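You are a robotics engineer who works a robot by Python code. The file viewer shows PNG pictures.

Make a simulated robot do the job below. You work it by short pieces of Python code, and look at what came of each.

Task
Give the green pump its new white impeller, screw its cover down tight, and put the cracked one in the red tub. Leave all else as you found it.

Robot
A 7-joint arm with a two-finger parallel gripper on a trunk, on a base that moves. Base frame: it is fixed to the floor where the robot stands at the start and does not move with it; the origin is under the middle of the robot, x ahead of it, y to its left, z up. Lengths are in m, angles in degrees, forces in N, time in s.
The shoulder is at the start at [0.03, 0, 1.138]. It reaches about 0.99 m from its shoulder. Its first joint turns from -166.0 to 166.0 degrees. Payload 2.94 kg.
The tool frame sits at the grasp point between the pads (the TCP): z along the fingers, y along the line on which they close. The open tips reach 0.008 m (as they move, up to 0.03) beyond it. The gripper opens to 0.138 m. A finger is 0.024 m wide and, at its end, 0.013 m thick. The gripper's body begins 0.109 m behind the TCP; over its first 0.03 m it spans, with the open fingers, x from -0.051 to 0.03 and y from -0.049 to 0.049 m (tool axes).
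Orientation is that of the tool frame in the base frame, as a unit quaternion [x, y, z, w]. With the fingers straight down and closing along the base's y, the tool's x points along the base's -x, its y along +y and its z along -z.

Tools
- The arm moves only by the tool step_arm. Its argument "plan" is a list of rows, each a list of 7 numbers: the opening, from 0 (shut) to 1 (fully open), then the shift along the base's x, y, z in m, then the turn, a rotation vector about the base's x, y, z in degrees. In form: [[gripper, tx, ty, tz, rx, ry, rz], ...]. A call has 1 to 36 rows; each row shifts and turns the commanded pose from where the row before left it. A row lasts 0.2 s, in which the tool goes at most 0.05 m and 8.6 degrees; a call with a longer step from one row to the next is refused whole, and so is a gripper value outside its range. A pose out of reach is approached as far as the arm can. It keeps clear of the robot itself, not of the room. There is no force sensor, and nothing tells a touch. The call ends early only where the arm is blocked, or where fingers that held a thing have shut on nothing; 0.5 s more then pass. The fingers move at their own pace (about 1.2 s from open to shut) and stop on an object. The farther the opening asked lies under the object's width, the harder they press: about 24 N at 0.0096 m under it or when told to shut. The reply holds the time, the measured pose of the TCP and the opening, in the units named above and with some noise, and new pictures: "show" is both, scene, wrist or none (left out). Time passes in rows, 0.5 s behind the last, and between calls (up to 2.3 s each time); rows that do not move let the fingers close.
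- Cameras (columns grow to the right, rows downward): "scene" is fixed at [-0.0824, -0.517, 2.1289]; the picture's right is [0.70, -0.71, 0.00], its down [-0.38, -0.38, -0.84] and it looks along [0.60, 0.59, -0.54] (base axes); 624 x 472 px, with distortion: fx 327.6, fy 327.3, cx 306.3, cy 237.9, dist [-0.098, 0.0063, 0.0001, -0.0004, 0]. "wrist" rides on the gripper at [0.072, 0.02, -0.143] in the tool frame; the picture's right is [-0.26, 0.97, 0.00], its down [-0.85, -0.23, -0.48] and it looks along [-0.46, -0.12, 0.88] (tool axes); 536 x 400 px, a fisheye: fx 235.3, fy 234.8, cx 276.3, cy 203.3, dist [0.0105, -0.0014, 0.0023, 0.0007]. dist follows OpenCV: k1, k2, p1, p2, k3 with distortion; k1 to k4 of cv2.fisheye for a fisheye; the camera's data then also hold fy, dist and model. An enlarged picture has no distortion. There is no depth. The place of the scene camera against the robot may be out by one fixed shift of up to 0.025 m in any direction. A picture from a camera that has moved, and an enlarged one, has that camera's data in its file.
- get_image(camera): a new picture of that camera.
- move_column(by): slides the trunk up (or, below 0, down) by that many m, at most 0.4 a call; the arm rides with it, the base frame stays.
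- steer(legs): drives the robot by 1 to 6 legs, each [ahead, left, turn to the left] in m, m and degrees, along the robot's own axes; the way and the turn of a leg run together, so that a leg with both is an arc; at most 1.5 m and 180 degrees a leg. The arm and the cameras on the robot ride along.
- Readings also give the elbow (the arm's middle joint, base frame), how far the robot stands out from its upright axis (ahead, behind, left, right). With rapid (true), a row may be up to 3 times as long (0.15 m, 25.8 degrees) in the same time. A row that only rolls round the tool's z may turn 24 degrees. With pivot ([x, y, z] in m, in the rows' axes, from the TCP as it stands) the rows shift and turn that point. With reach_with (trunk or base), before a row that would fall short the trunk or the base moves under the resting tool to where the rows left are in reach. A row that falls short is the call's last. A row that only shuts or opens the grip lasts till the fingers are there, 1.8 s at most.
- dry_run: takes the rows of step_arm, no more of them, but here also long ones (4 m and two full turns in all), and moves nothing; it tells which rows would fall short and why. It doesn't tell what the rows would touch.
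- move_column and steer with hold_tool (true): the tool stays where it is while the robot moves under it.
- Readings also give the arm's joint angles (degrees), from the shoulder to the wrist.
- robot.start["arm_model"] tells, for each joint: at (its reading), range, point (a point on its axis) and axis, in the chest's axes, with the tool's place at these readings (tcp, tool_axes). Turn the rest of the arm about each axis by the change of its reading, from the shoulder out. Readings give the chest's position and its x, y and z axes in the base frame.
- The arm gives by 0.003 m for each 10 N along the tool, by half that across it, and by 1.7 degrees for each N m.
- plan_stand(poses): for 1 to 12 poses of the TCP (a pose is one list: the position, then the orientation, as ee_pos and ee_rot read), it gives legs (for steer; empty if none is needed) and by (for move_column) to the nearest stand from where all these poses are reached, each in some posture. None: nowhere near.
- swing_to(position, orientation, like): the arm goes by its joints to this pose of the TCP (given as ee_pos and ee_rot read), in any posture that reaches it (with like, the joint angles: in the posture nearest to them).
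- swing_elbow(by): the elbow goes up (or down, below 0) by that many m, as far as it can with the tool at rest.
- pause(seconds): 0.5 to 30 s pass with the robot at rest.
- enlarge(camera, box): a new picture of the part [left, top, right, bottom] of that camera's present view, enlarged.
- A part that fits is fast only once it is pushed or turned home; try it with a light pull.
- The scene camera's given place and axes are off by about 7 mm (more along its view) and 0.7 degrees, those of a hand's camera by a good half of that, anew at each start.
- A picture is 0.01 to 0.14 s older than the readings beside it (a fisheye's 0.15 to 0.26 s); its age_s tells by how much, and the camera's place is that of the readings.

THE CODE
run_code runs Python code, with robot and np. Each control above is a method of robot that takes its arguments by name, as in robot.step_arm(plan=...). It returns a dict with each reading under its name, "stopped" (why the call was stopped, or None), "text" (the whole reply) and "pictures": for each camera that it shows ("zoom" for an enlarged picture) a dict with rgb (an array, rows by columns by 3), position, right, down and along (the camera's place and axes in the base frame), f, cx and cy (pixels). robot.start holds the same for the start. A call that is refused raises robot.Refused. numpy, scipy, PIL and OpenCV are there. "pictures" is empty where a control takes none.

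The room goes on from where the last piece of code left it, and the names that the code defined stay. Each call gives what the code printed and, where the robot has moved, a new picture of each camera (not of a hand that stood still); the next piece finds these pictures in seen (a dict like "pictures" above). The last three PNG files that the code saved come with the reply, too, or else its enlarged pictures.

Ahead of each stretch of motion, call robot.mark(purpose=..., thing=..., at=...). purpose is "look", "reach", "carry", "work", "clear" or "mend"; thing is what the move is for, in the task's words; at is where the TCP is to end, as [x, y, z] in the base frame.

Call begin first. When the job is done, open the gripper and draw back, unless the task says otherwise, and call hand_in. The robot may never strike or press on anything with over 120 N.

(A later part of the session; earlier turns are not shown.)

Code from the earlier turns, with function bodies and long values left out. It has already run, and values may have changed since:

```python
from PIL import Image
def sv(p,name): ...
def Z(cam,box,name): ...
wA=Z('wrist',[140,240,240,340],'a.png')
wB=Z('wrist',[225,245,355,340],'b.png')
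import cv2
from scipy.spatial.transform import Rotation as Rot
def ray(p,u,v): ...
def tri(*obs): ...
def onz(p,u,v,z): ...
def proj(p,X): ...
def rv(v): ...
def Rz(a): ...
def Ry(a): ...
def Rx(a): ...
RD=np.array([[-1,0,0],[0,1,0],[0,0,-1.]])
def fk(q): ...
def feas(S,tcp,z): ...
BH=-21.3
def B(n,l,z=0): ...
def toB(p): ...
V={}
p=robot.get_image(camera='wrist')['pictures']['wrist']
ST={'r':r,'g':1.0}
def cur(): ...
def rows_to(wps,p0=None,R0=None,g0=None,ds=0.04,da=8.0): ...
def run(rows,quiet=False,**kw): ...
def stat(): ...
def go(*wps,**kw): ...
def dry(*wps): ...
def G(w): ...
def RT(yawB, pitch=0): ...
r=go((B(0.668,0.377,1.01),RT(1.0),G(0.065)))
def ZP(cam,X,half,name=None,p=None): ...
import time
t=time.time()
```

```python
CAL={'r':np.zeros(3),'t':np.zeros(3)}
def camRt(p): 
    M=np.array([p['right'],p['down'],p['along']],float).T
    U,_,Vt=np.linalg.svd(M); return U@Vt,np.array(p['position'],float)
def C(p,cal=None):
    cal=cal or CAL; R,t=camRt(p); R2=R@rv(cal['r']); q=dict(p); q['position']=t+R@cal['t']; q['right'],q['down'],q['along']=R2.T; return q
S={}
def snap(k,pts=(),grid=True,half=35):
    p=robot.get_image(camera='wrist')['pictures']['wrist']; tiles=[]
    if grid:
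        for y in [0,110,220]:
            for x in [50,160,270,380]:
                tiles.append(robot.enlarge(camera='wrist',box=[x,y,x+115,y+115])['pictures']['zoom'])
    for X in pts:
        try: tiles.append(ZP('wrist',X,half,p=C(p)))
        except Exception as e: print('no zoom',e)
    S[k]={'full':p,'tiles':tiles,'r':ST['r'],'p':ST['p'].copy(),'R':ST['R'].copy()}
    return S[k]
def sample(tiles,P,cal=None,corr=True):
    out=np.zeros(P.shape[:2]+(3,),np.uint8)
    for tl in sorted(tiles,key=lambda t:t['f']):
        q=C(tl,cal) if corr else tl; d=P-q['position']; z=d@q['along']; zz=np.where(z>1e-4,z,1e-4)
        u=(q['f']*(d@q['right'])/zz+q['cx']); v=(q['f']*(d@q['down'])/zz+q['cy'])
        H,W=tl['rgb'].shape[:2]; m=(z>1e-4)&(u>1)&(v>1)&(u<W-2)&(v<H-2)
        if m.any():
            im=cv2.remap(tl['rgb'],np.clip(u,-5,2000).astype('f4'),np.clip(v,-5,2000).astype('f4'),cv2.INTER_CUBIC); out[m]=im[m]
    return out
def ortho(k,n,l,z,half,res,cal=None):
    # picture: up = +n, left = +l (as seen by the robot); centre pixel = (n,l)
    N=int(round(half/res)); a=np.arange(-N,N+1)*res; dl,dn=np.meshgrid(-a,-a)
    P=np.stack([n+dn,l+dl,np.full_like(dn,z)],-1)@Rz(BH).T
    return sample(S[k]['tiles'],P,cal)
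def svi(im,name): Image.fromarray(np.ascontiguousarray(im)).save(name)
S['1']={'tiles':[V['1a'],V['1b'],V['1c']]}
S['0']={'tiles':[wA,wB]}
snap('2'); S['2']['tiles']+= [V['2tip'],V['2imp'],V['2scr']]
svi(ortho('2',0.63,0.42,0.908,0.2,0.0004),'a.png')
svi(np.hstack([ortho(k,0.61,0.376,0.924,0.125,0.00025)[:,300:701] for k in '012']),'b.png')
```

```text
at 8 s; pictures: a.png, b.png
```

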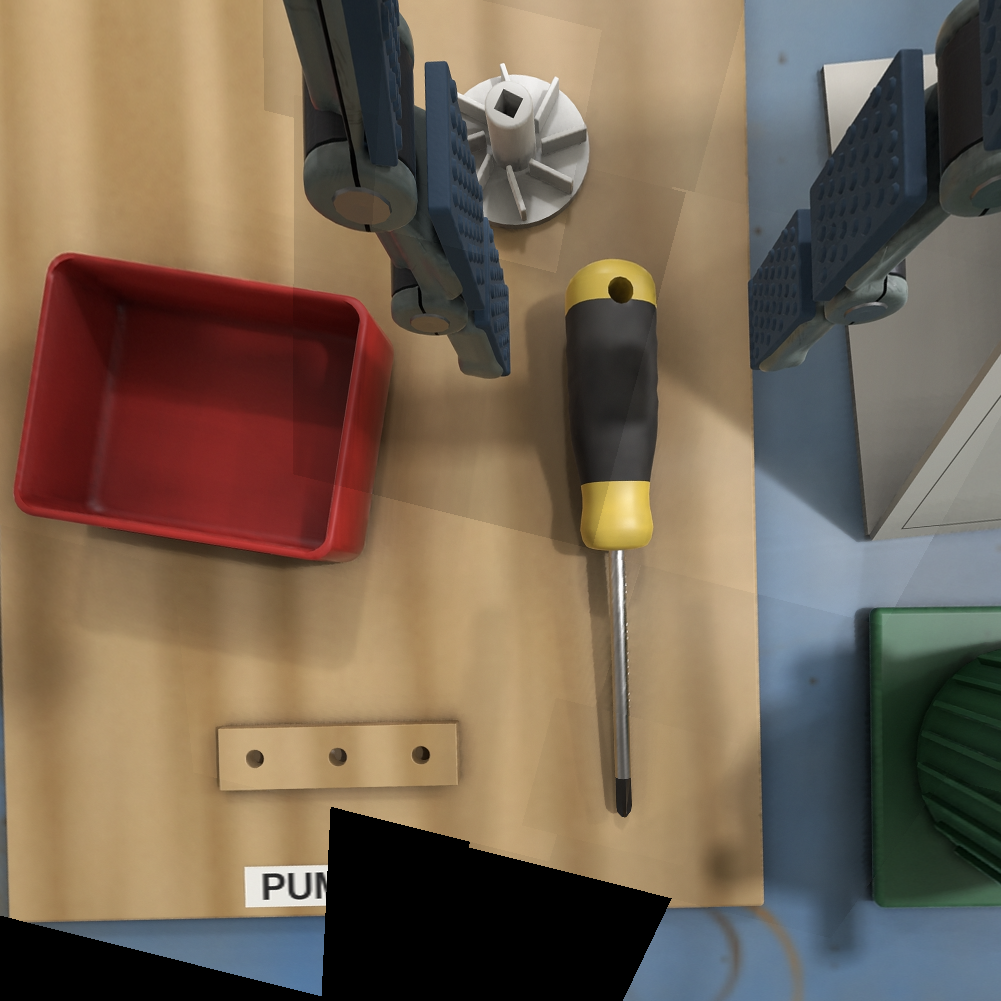

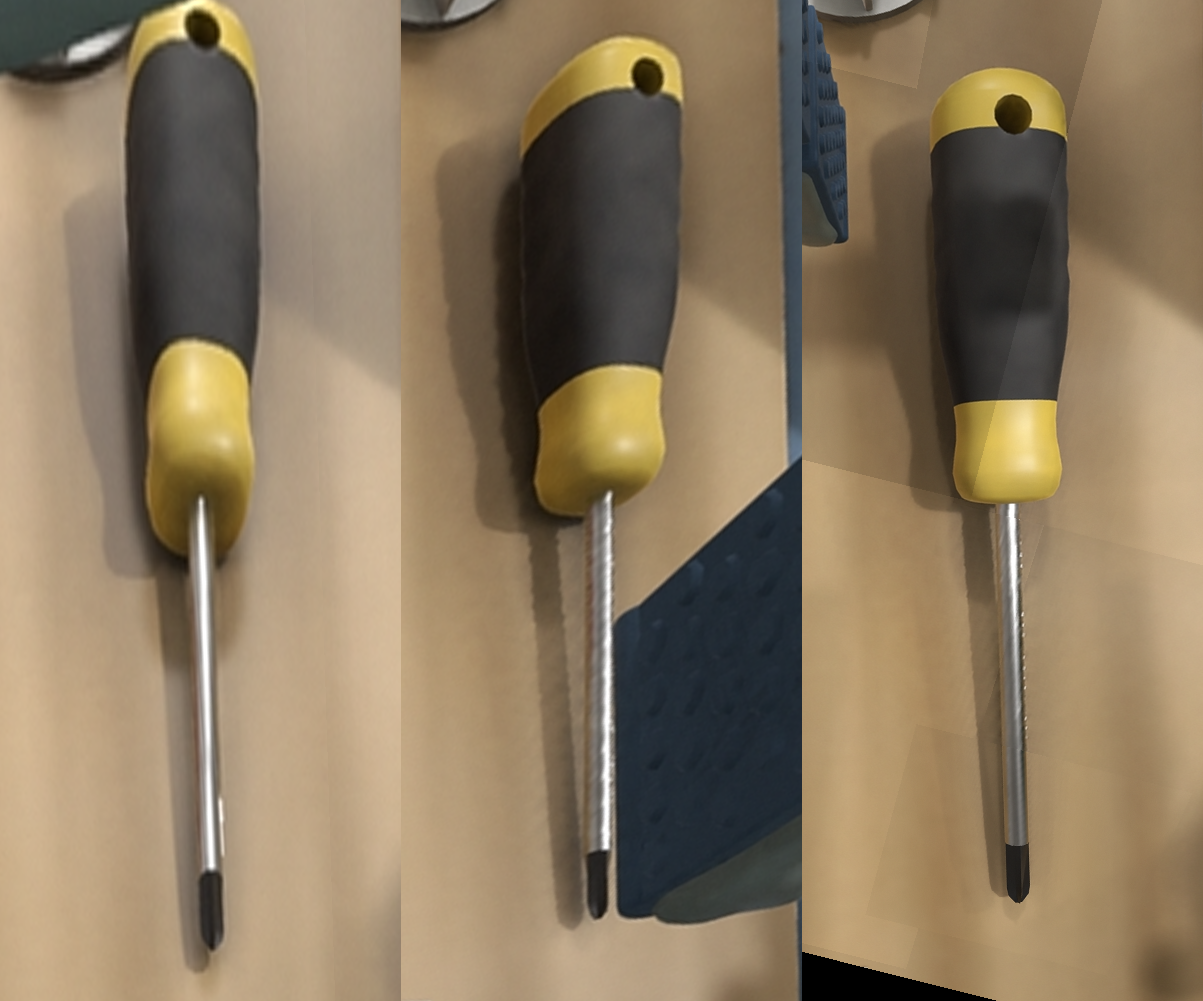

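```python
r=go((B(0.670,0.3768,0.9415),RT(1.6),G(0.055),0.025),(None,None,G(0.018)))
snap('3')
svi(ortho('3',0.60,0.42,0.908,0.15,0.0003),'a.png')
ZP('scene',B(0.66,0.37,0.93),30,'b.png');
```

```text
t 9.6 B [0.6717 0.3748 0.9417] err mm [ 0.8938 -2.4829  0.2   ] deg [0. 0. 0.] open 0.0331 q [8.8, 49.3, 20.6, 87.7, -21.4, 47.0, 18.7]
at 10 s; pictures: scene, wrist, a.png, b.png
```

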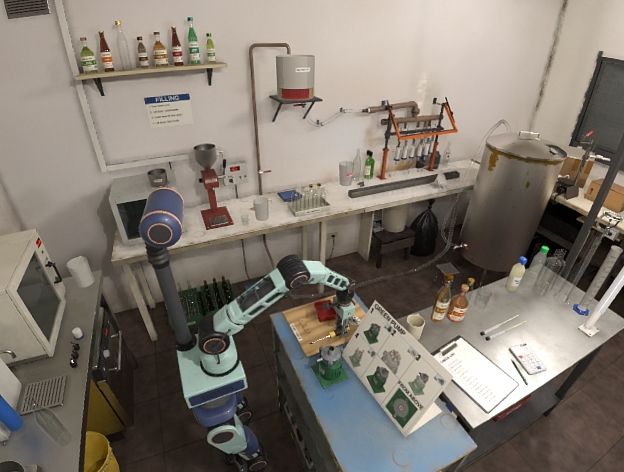

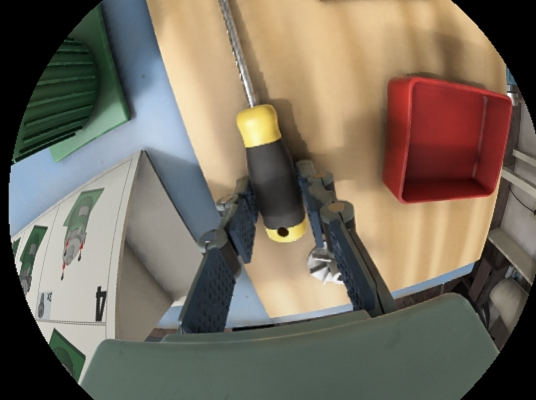

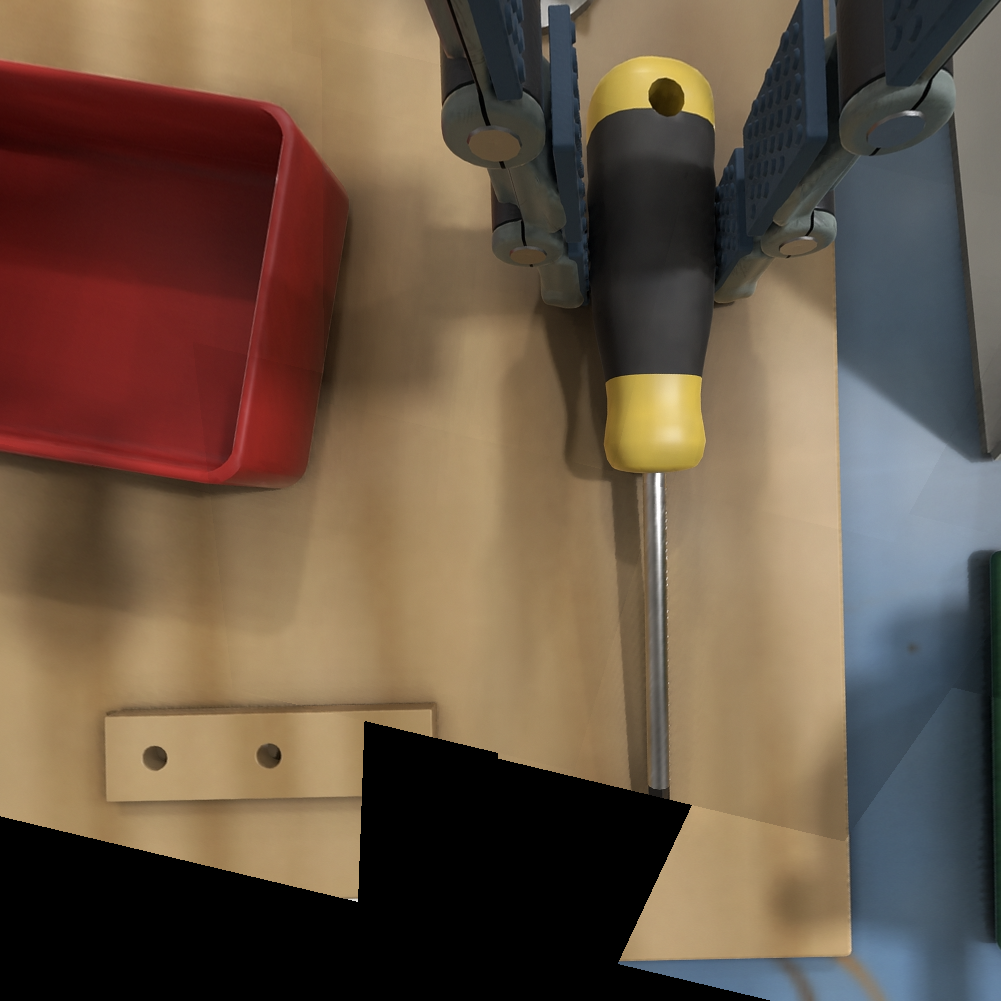

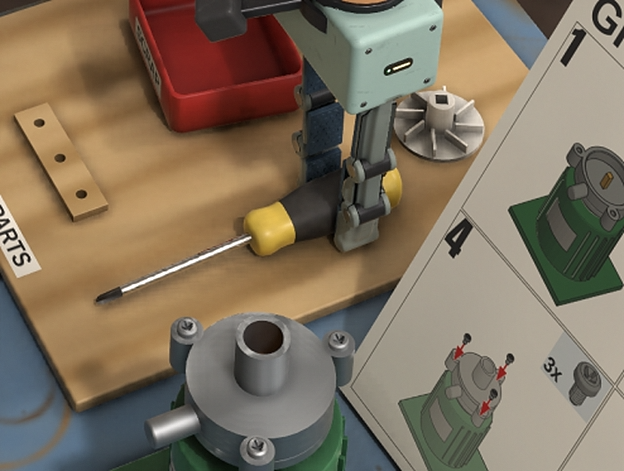

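```python
YAW=153.0; A=25.0
dirB=np.array([-np.cos(np.radians(YAW)),-np.sin(np.radians(YAW)),0]); print(dirB)
gp=np.array([0.617,0.408,0.9418])
W1=[(B(0.655,0.39,0.99),RT(5),None,0.03),(B(0.59,0.465,1.005),RT(50),None),(B(0.585,0.47,1.005),RT(115),None),(B(*gp)+[0,0,0.025],RT(YAW),None),(B(*gp),None,None,0.0125)]
RS=RT(YAW,90-A); print(toB(RS[:,2]),toB(RS[:,0]))
ftip=gp+dirB*0.012; ftip[2]=0.9225
pS=B(*ftip)-RS[:,2]*0.028; print(toB(pS))
W2=[(pS,RS,None)]
dry(*W1,*W2)
W3=[(pS+[0,0,0.08],RS,None),(B(0.52,0.33,1.22),RT(135,10),None),(B(0.505,0.25,1.22),RT(135,-A),None),(None,RT(0,-A),None),(None,RT(-140,-A),None)]
print(robot.dry_run(plan=rows_to([W1[-2]]+W2+W3,ds=0.3,da=30))['text'])
print(toB(RT(0,-A)[:,2]))
```

```text
[ 0.891 -0.454  0.   ]
[ 0.8075 -0.4115 -0.4226] [ 0.3766 -0.1919  0.9063]
[0.6051 0.4141 0.9343]
every row is in reach
every row is in reach
[ 0.4226 -0.     -0.9063]
at 10 s; pictures: scene, wrist
```

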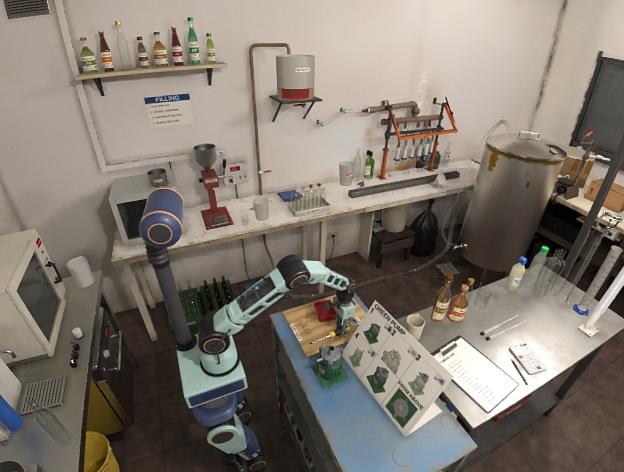

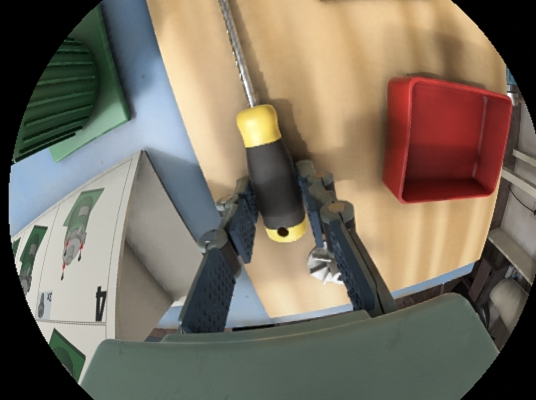

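```python
robot.mark(purpose='carry',thing='screwdriver, turned round for an end-on grip',at=B(*gp).tolist())
r=go(*W1)
snap('4',pts=[B(0.531,0.451,0.916),B(0.531,0.50,0.916),B(0.506,0.25,1.036),B(0.575,0.212,1.036)])
svi(ortho('4',0.60,0.42,0.908,0.2,0.0004),'a.png')
ZP('scene',B(0.66,0.37,0.93),35,'b.png');
```

```text
t 14.9 B [0.6179 0.408  0.9417] err mm [ 0.84  -0.304 -0.1  ] deg [ 0.06 -0.15 -0.11] open 0.0331 q [26.9, 55.0, 51.5, 99.5, -53.1, 53.2, -105.1]
no zoom 538 is not a number from 0 to 536
no zoom 575 is not a number from 0 to 536
at 15 s; pictures: scene, wrist, a.png, b.png
```

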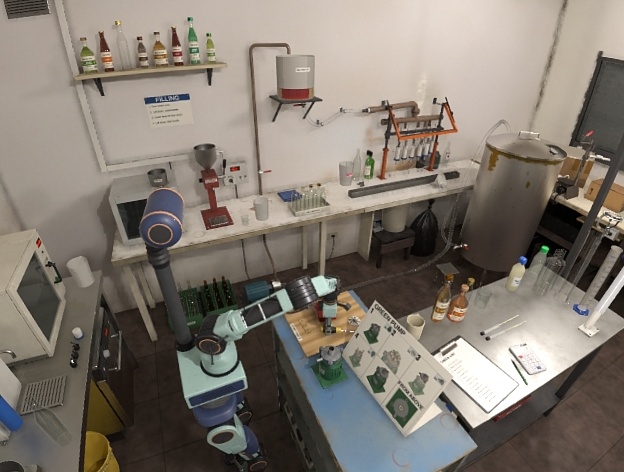

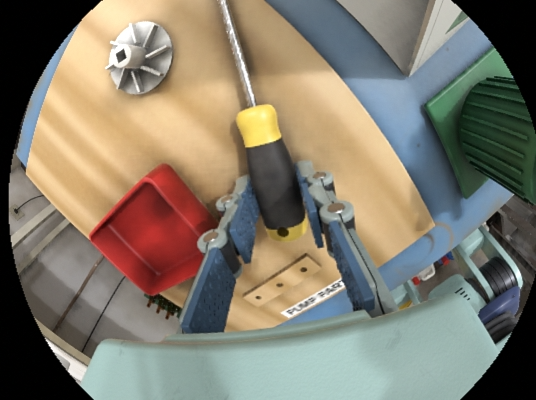

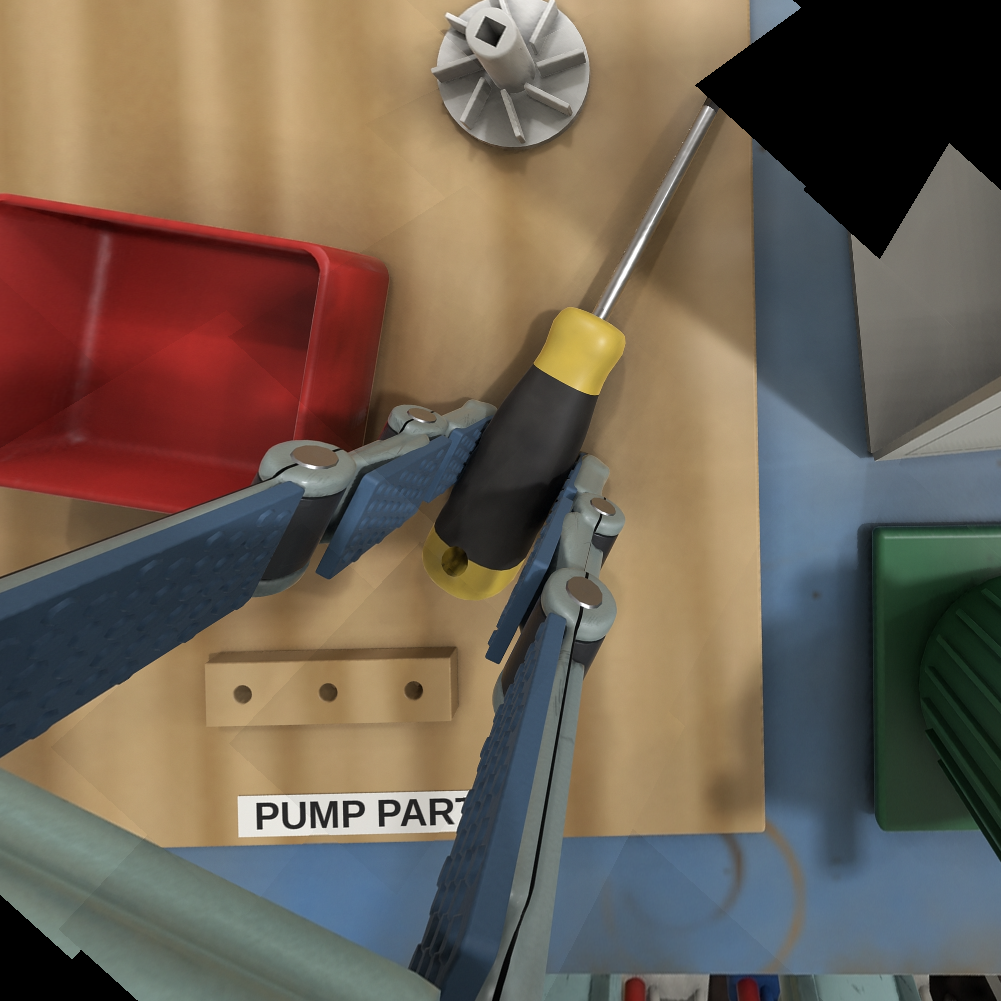

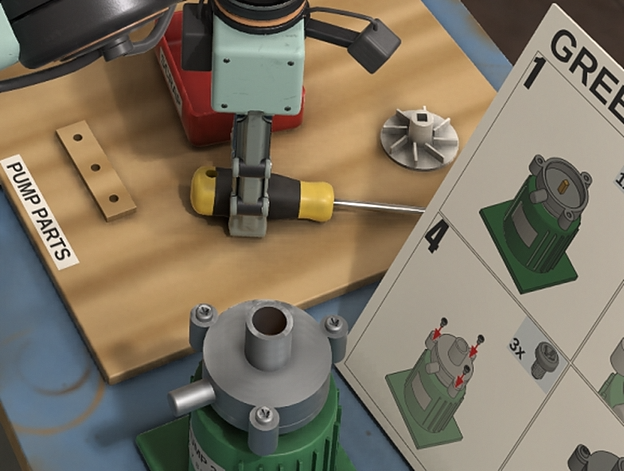

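```python
F={'rack1':[0.5315,0.4512,0.916],'rack2':[0.5308,0.4832,0.916],'rack3':[0.530,0.5155,0.916],'bc':[0.469,0.316,0.907],'labP':[0.476,0.515,0.907],'labR':[0.477,0.447,0.907],'imp':[0.7676,0.4145,0.9365],'dot':[0.556,0.289,0.895],'sign':[0.615,0.263,0.897]}
def cross(im,c=None,col=(255,0,0),gap=4,ln=14):
    im=np.ascontiguousarray(im); h,w=im.shape[:2]; x,y=(w//2,h//2) if c is None else (int(round(c[0])),int(round(c[1])))
    for dx,dy in [(1,0),(-1,0),(0,1),(0,-1)]: cv2.line(im,(x+dx*gap,y+dy*gap),(x+dx*ln,y+dy*ln),col,1)
    return im
def grid(fs,ks,half=0.012,res=0.00015,name='a.png'):
    svi(np.vstack([np.hstack([cross(ortho(k,*F[f],half,res)) for f in fs]) for k in ks]),name)
grid(list(F),'01234')
print(ST['r']['elbow'],toB(ST['r']['elbow']),ST['r']['chest position'])
```

```text
[0.4475, 0.0502, 1.4061] [0.3987 0.2093 1.4061] [0.1956, 0.2697, 1.2179]
at 15 s; pictures: a.png
```

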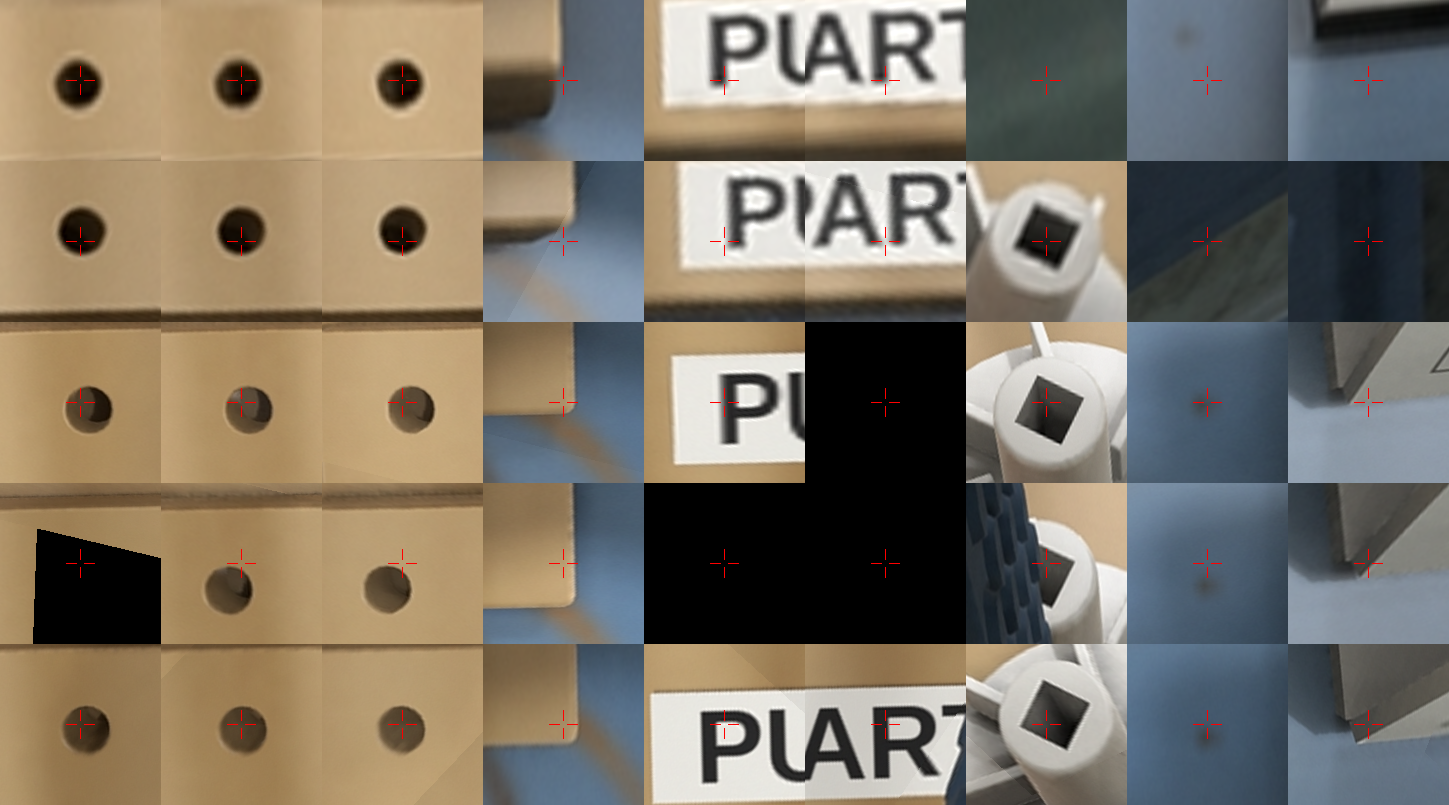

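```python
from scipy.optimize import least_squares
OBS={}
def addobs(k,f,XB,sig=0.0002):
    q=C(S[k]['tiles'][0]); d=B(*XB)-q['position']; c=np.array([d@q['right'],d@q['down'],d@q['along']])
    OBS[(k,f)]=(c/np.linalg.norm(c),sig)
def gobs(fs,ks,pix,half=0.012,res=0.00015,sig=0.0002):
    N=int(round(half/res));W=2*N+1
    for x,y in pix:
        f=fs[int(x//W)];k=ks[int(y//W)];dx=x%W-N;dy=y%W-N
        addobs(k,f,np.array(F[f])+[-dy*res,-dx*res,0],sig)
gobs(list(F),'01234',[(78,85),(239,85),(400.5,85),(560,64),(663,108),(1185,36),(82,230.5),(241.5,230.5),(402.5,229.5),(573,222),(681,269),(1046,238),(88.5,410),(248.5,410),(411,410),(575,413),(674,465),(1049.5,410),(1204,406),(228,590),(387.5,590),(575,606),(1207,586),(86,729.5),(243,730),(401.5,730.5),(578,743),(653,801),(1056.5,715),(1207,738)])
VC={}
def BA(verbose=True):
    ks=sorted({k for k,f in OBS}); fs=[f for f in F if sum(1 for kk,ff in OBS if ff==f)>=2]
    poses={k:camRt(S[k]['tiles'][0]) for k in ks}; items=[(k,f,*OBS[(k,f)]) for k,f in OBS if f in fs]
    x0=np.concatenate([CAL['r'],CAL['t']*1e3,np.zeros(6*len(ks))]+[B(*F[f])*1e3 for f in fs]); o=6+6*len(ks)
    def res(x):
        cams={}
        for i,k in enumerate(ks):
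            R,t=poses[k]; e=x[6+6*i:12+6*i]
            cams[k]=(R@rv(x[:3]+e[:3]),t+R@(x[3:6]+e[3:])*1e-3)
        out=[x[:3]/0.5,x[3:6]/4]
        for i,k in enumerate(ks):
            s=6 if k=='0' else 1
            out+=[x[6+6*i:9+6*i]/0.03/s,x[9+6*i:12+6*i]/0.25/s]
        for k,f,c,sig in items:
            R,t=cams[k]; j=fs.index(f); d=R.T@(x[o+3*j:o+3*j+3]*1e-3-t); out.append(np.cross(d,c)/sig)
        return np.concatenate(out)
    s=least_squares(res,x0,loss='soft_l1',f_scale=2); x=s.x; sd=np.sqrt(np.diag(np.linalg.pinv(s.jac.T@s.jac)))
    CAL['r']=x[:3];CAL['t']=x[3:6]*1e-3
    for j,f in enumerate(fs): F[f]=toB(x[o+3*j:o+3*j+3]*1e-3)
    for i,k in enumerate(ks): VC[k]={'r':x[:3]+x[6+6*i:9+6*i],'t':(x[3:6]+x[9+6*i:12+6*i])*1e-3}
    print('cal',x[:6].round(2),'sd',sd[:6].round(2),'cost',round(s.cost,1),'n',len(items))
    if verbose:
        for i,k in enumerate(ks): print(' view',k,x[6+6*i:12+6*i].round(2))
    for j,f in enumerate(fs): print(' ',f,F[f],sd[o+3*j:o+3*j+3].round(2))
    rr=s.fun[o:].reshape(-1,3)
    print('big',[(k,f,round(np.linalg.norm(e),1)) for (k,f,_,_),e in zip(items,rr) if np.linalg.norm(e)>2.5])
BA()
```

```text
cal [ 0.05 -0.1   0.44 -0.06  1.57  1.51] sd [0.05 0.05 0.09 0.3  1.96 3.62] cost 29.4 n 30
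 view 0 [-0.16  0.1  -0.06  0.6   0.66  0.69]
 view 1 [-0.02 -0.01 -0.02 -0.09  0.12 -0.06]
 view 2 [ 0.07  0.    0.07  0.37 -0.37 -1.  ]
 view 3 [-0.03 -0.01 -0.01 -0.26  0.2   1.32]
 view 4 [ 0.    0.01 -0.02  0.01 -0.02  0.03]
  rack1 [0.5323 0.4508 0.9182] [0.25 0.26 4.12]
  rack2 [0.5318 0.4827 0.9183] [0.25 0.26 4.12]
  rack3 [0.5313 0.5147 0.9183] [0.28 0.27 4.12]
  bc [0.4698 0.3174 0.9115] [0.31 0.36 4.12]
  labP [0.4712 0.5221 0.9124] [0.32 0.31 4.12]
  imp [0.7662 0.4127 0.938 ] [0.49 0.34 4.15]
  dot [0.5567 0.2937 0.9024] [0.32 0.33 4.13]
big []
at 15 s; pictures: none, as the robot has not moved
```

```python
ST['r']=robot.pause(seconds=0.5); stat()
snap('5',pts=[B(0.531,0.451,0.916),B(0.531,0.50,0.916)])
for k in '2345':
    r=S[k]['r'];R=Rot.from_quat(r['ee_rot']).as_matrix();Rc,tc=camRt(S[k]['tiles'][0]);print(k,R.T@(tc-r['ee_pos']),(R.T@Rc).T.ravel())
FS=['rack1','rack2','rack3','bc','labP','imp','dot']
grid(FS,'2345')
```

```text
t 15.4 B [0.6178 0.408  0.9417] err mm [ 0.74  -0.304 -0.1  ] deg [ 0.06 -0.15 -0.22] open 0.0331 q [26.9, 55.0, 51.5, 99.6, -53.1, 53.1, -105.0]
2 [ 0.0725  0.0191 -0.1429] [-0.2602  0.9656  0.0014 -0.8488 -0.228  -0.4769 -0.4602 -0.1253  0.8789]
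3 [ 0.0733  0.0205 -0.1426] [-0.2606  0.9654 -0.0012 -0.8499 -0.23   -0.474  -0.4579 -0.1225  0.8805]
4 [ 0.0721  0.0196 -0.1431] [-0.2621  0.965   0.0002 -0.8481 -0.2302 -0.4772 -0.4605 -0.1253  0.8788]
5 [ 0.0721  0.0195 -0.1433] [-0.2608  0.9654  0.0003 -0.8486 -0.2291 -0.4768 -0.4603 -0.1246  0.879 ]
at 15 s; pictures: scene, wrist, a.png
```

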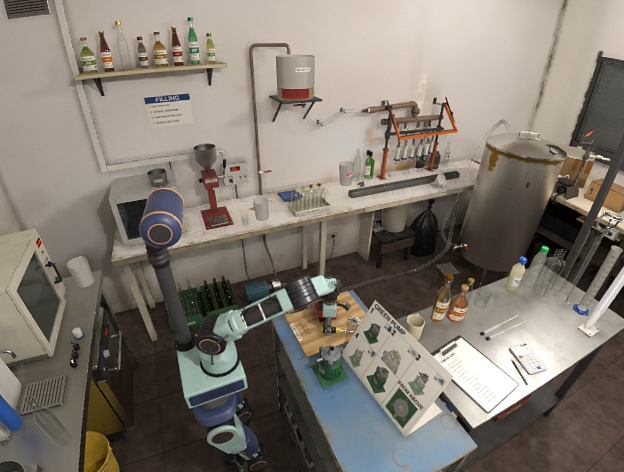

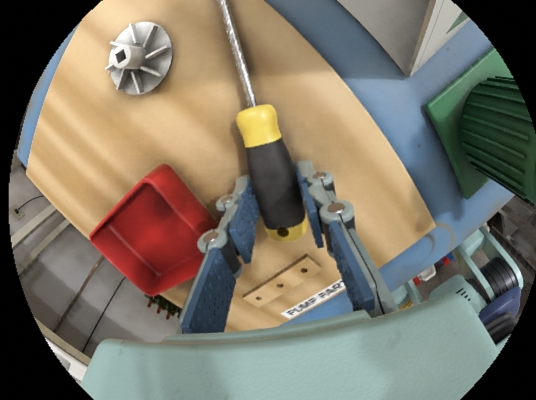

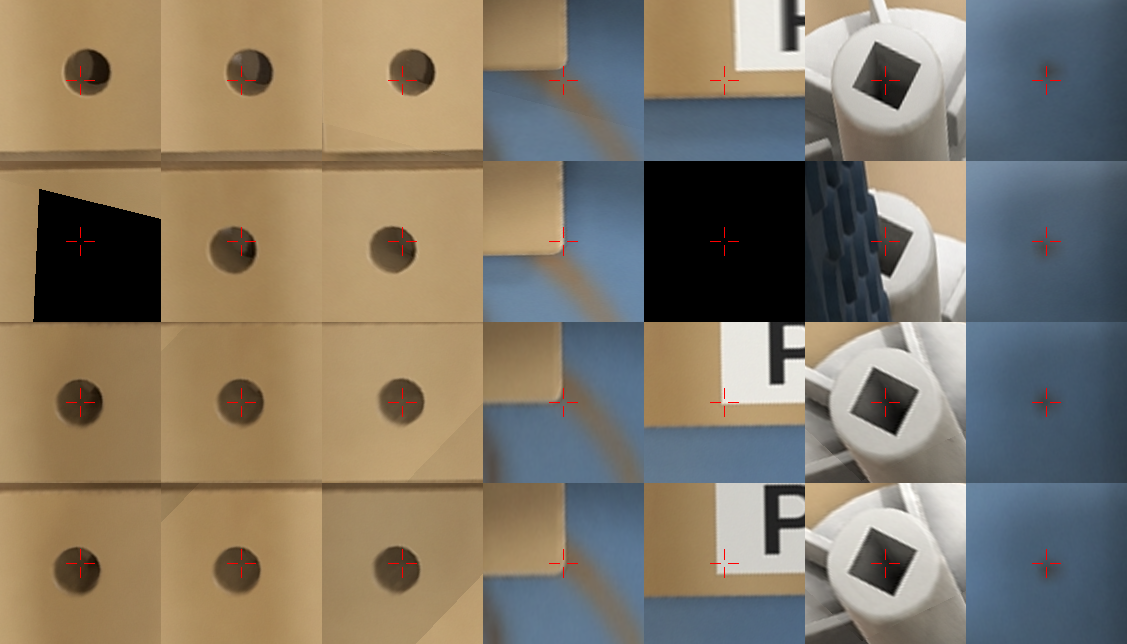

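```python
gobs(FS,'2345',[(77,570),(237,570),(396.5,571),(561,575),(716.5,574.5),(884,561.5),(1046,569)])
LOOSE={'0':6,'2':8,'4':5,'1':2}
import inspect
def BA(verbose=True):
    ks=sorted({k for k,f in OBS}); fs=[f for f in F if sum(1 for kk,ff in OBS if ff==f)>=2]
    poses={k:camRt(S[k]['tiles'][0]) for k in ks}; items=[(k,f,*OBS[(k,f)]) for k,f in OBS if f in fs]
    x0=np.concatenate([CAL['r'],CAL['t']*1e3,np.zeros(6*len(ks))]+[B(*F[f])*1e3 for f in fs]); o=6+6*len(ks)
    Rk=np.array([poses[k][0] for k in ks]);tk=np.array([poses[k][1] for k in ks]);ik=np.array([ks.index(i[0]) for i in items]);jf=np.array([fs.index(i[1]) for i in items])
    cc=np.array([i[2] for i in items]);sg=np.array([i[3] for i in items]);sc=np.array([LOOSE.get(k,1) for k in ks])[:,None]*np.array([.02]*3+[.15]*3)
    def res(x):
        e=x[6:o].reshape(-1,6); R=Rk@rv(x[:3]+e[:,:3]); t=tk+np.einsum('kij,kj->ki',Rk,x[3:6]+e[:,3:])*1e-3
        d=np.einsum('kji,kj->ki',R[ik],x[o:].reshape(-1,3)[jf]*1e-3-t[ik])
        return np.concatenate([x[:3]/0.5,x[3:6]/4,(e/sc).ravel(),(np.cross(d,cc)/sg[:,None]).ravel()])
    s=least_squares(res,x0,loss='soft_l1',f_scale=2); x=s.x; sd=np.sqrt(np.diag(np.linalg.pinv(s.jac.T@s.jac)))
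    CAL['r']=x[:3];CAL['t']=x[3:6]*1e-3
    for j,f in enumerate(fs): F[f]=toB(x[o+3*j:o+3*j+3]*1e-3)
    for i,k in enumerate(ks): VC[k]={'r':x[:3]+x[6+6*i:9+6*i],'t':(x[3:6]+x[9+6*i:12+6*i])*1e-3}
    print('cal',x[:6].round(2),'sd',sd[:6].round(2),'cost',round(s.cost,1),'n',len(items))
    if verbose:
        for i,k in enumerate(ks): print(' view',k,x[6+6*i:12+6*i].round(2))
    for j,f in enumerate(fs): print(' ',f,F[f],sd[o+3*j:o+3*j+3].round(2))
    rr=s.fun[o:].reshape(-1,3)
    print('big',[(k,f,round(float(np.linalg.norm(e)),1)) for (k,f,_,_),e in zip(items,rr) if np.linalg.norm(e)>2.5])
BA()
az=np.radians(15.13);el=np.arcsin(0.4768)
RCT=np.array([[-np.sin(az),np.cos(az),0],[-np.cos(el)*np.cos(az),-np.cos(el)*np.sin(az),-np.sin(el)],[-np.sin(el)*np.cos(az),-np.sin(el)*np.sin(az),np.cos(el)]]).T
TCT=np.array([0.0721,0.0195,-0.1431])
def tool_of(p):
    Rc,tc=camRt(p); R=Rc@RCT.T; return tc-R@TCT,R
for k in '2345':
    p,R=tool_of(S[k]['tiles'][0]); print(k,(p-S[k]['p'])*1e3,np.degrees(Rot.from_matrix(R@S[k]['R'].T).as_rotvec()))
ZP('scene',B(0.617,0.408,0.925),16,'b.png');
```

```text
cal [-0.03 -0.09  0.46 -0.2   1.85  1.01] sd [0.05 0.05 0.08 0.24 1.94 3.59] cost 12.5 n 37
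 view 0 [-0.12  0.15 -0.02  0.82  0.88  0.38]
 view 1 [ 0.01 -0.02 -0.01 -0.11 -0.08 -0.1 ]
 view 2 [ 0.3   0.05  0.21  0.03 -0.02 -1.75]
 view 3 [-0.   -0.    0.    0.   -0.01  0.06]
 view 4 [-0.03  0.03  0.    0.14  0.58 -0.44]
 view 5 [ 0.    0.   -0.   -0.   -0.01 -0.01]
  rack1 [0.5319 0.451  0.9201] [0.21 0.22 4.08]
  rack2 [0.5315 0.4829 0.9202] [0.23 0.23 4.08]
  rack3 [0.531  0.5149 0.9202] [0.26 0.24 4.08]
  bc [0.4694 0.318  0.9134] [0.27 0.3  4.08]
  labP [0.4708 0.5224 0.9145] [0.31 0.29 4.08]
  imp [0.7655 0.4126 0.9396] [0.41 0.3  4.1 ]
  dot [0.5562 0.2942 0.9041] [0.28 0.25 4.09]
big []
2 [-0.2352 -1.7348 -0.7515] [0.2363 0.4505 0.0686]
3 [-0.1496 -0.7158 -0.5344] [0.1606 0.1081 0.0272]
4 [ 0.8212 -0.2737 -0.0829] [ 0.0889 -0.1503 -0.1793]
5 [ 0.788  -0.3145  0.0827] [ 0.0671 -0.1659 -0.203 ]
at 15 s; pictures: b.png
```

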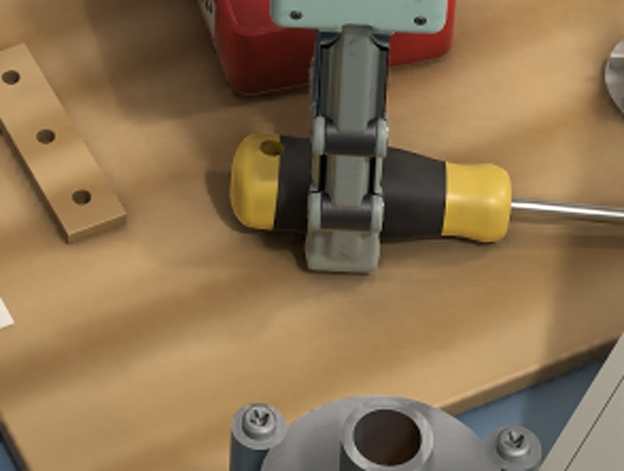

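```python
def hold(n=3): return [[ST['g'],0,0,0,0,0,0]]*n
def gos(*wps,n=3,**kw):
    rows=rows_to(wps); rows+=[[rows[-1][0],0,0,0,0,0,0]]*n; return run(rows,**kw)
ftip[2]=0.940
pS=B(*ftip)-RS[:,2]*0.028
robot.mark(purpose='reach',thing='screwdriver handle, end-on',at=pS.tolist())
r=gos((None,None,G(0.048)),(pS,RS,None))
snap('6',pts=[B(*F['imp']),B(0.759,0.336,0.925),B(*F['dot'])],half=25)
grid(FS,'56')
svi(ortho('6',0.68,0.38,0.929,0.15,0.0003),'c.png')
ZP('scene',B(0.57,0.43,0.95),45,'b.png');print(toB(r['elbow']))
```

```text
t 18.3 B [0.6054 0.4133 0.951 ] err mm [ 0.0385 -0.8915 -0.8333] deg [0.2  0.03 0.16] open 0.0485 q [-13.4, 55.2, 23.6, 128.3, -122.3, 81.4, -10.1]
[0.4153 0.4108 1.3982]
at 18 s; pictures: scene, wrist, a.png, c.png, b.png
```

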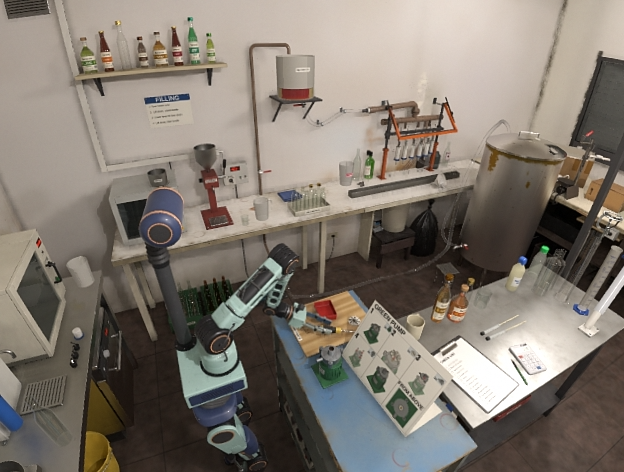

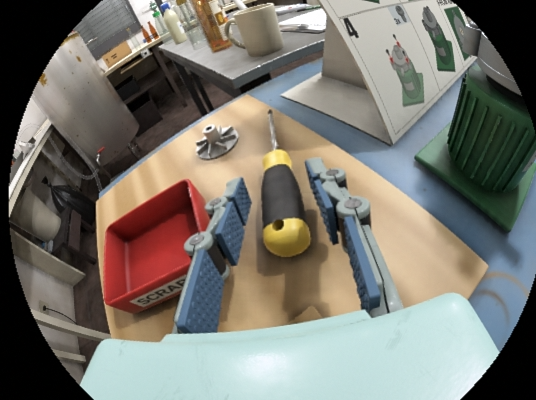

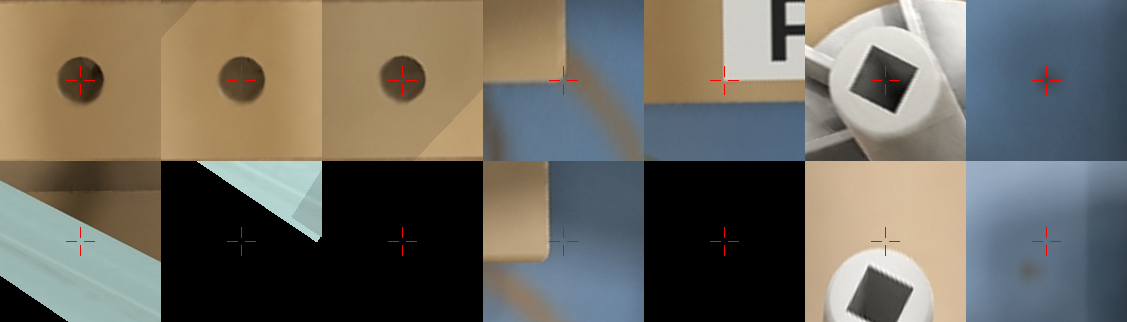

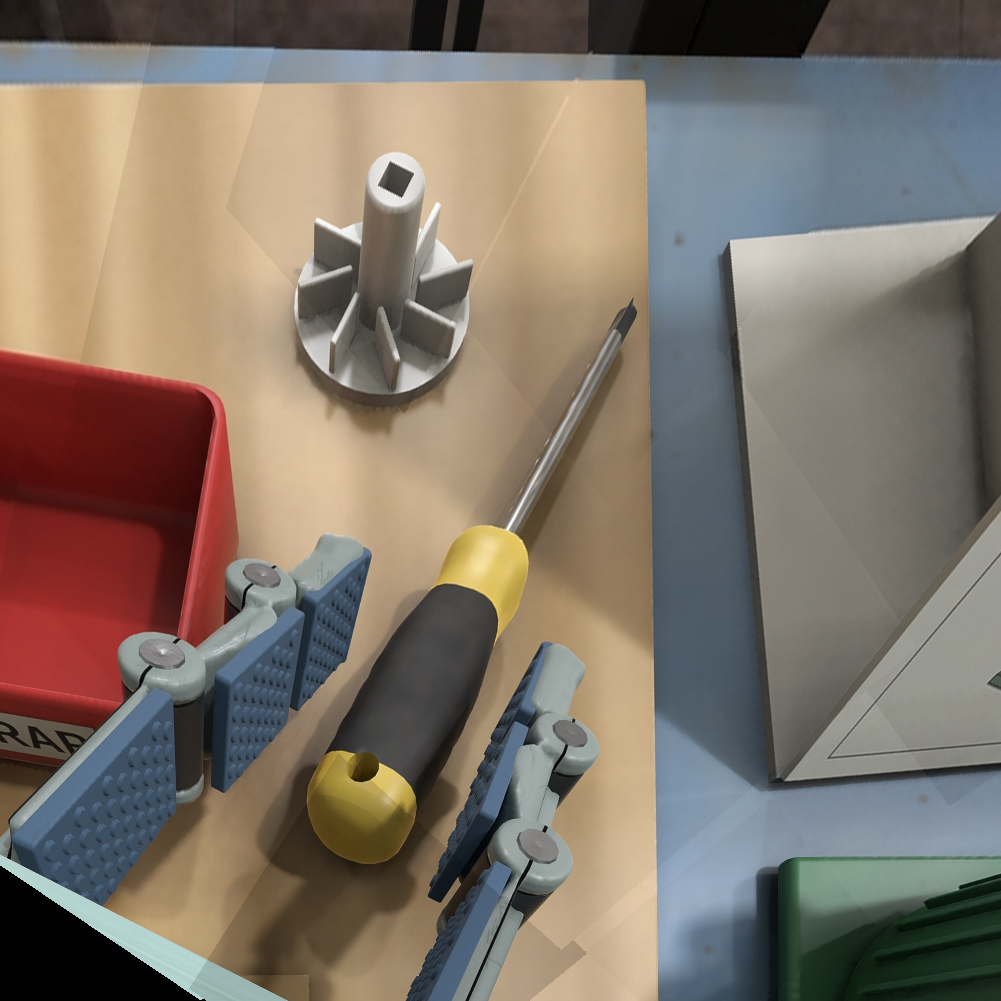

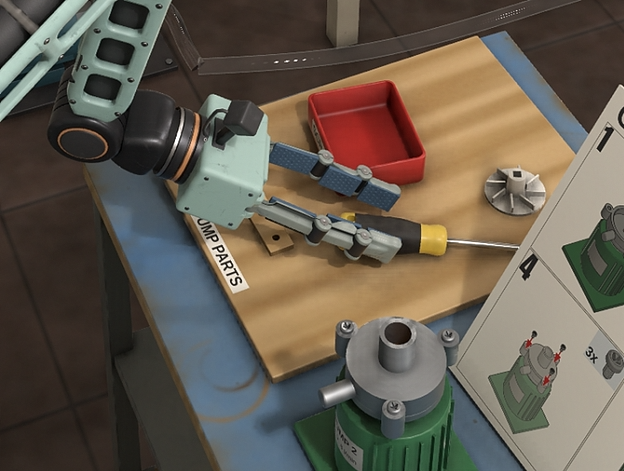

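```python
gobs(FS,'56',[(548,262),(880.5,298),(1028.5,271)])
BA()
snapT=S['6']
# screwdriver: hole on top of the handle and tip, from two views each
F['hh']=[0.590,0.422,0.943]; F['tipB']=[0.762,0.335,0.922]
svi(np.hstack([cross(ortho(k,0.665,0.385,0.927,0.11,0.0003)) for k in '56']),'a.png')
grid(['hh','tipB'],'56',half=0.02,res=0.00015,name='b.png')
```

```text
cal [-0.04 -0.14  0.54 -0.3  -0.02  4.34] sd [0.04 0.05 0.08 0.25 0.21 0.37] cost 22.4 n 40
 view 0 [-0.1   0.2  -0.01  1.08  0.88  0.27]
 view 1 [-0.    0.    0.    0.09  0.01 -0.03]
 view 2 [ 0.32  0.05  0.23 -0.12  0.05 -1.7 ]
 view 3 [-0.   -0.    0.   -0.05 -0.02  0.06]
 view 4 [-0.04  0.05  0.02  0.55  0.44 -0.44]
 view 5 [ 0.    0.02 -0.    0.32 -0.07 -0.02]
 view 6 [-0.   -0.02 -0.   -0.39  0.05  0.01]
  rack1 [0.5319 0.4509 0.9162] [0.23 0.23 0.33]
  rack2 [0.5315 0.4829 0.9163] [0.24 0.23 0.33]
  rack3 [0.5311 0.5148 0.9164] [0.27 0.25 0.34]
  bc [0.4691 0.318  0.9095] [0.27 0.3  0.32]
  labP [0.4709 0.5224 0.9107] [0.31 0.29 0.35]
  imp [0.7654 0.4121 0.9358] [0.36 0.27 0.37]
  dot [0.5558 0.294  0.9001] [0.26 0.25 0.33]
big []
at 18 s; pictures: a.png, b.png
```

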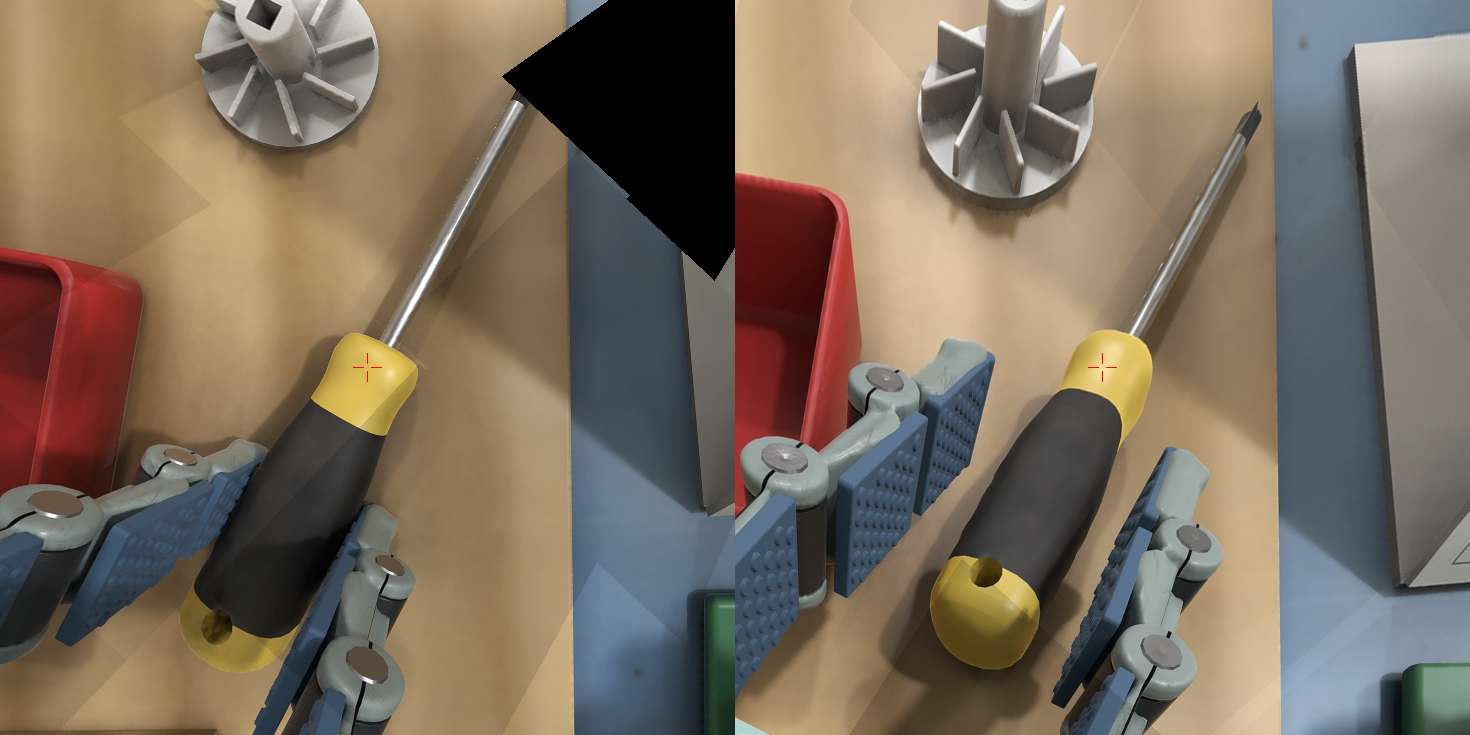

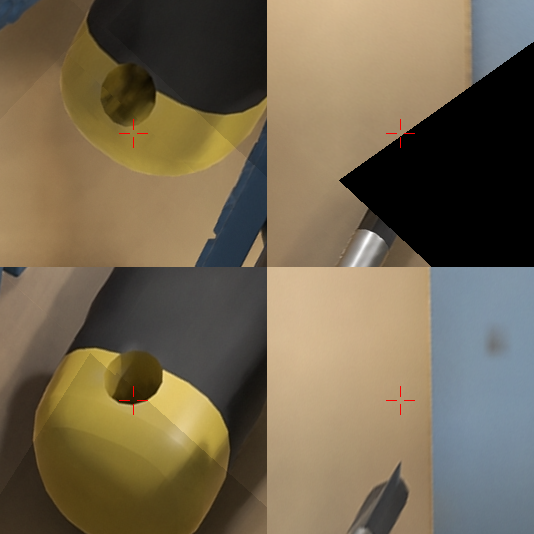

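```python
ftip[2]=0.9262
pS=B(*ftip)-RS[:,2]*0.028+B(0,0.0005)
r=gos((pS,RS,None,0.008),(None,None,G(0.018)),n=1)
snap('7',pts=[B(*F['imp']),B(0.759,0.336,0.919),B(*F['dot'])],half=20)
svi(np.hstack([cross(ortho(k,0.68,0.38,0.921,0.11,0.0003)) for k in '67']),'a.png')
grid(FS,'67',name='b.png')
svi(S['7']['tiles'][-2]['rgb'],'c.png')
```

```text
t 20.0 B [0.6051 0.413  0.9384] err mm [-0.5431 -1.4574  0.3667] deg [0.16 0.16 0.08] open 0.0333 q [-13.9, 57.4, 22.8, 127.3, -123.0, 81.9, -9.1]
at 20 s; pictures: scene, wrist, a.png, b.png, c.png
```

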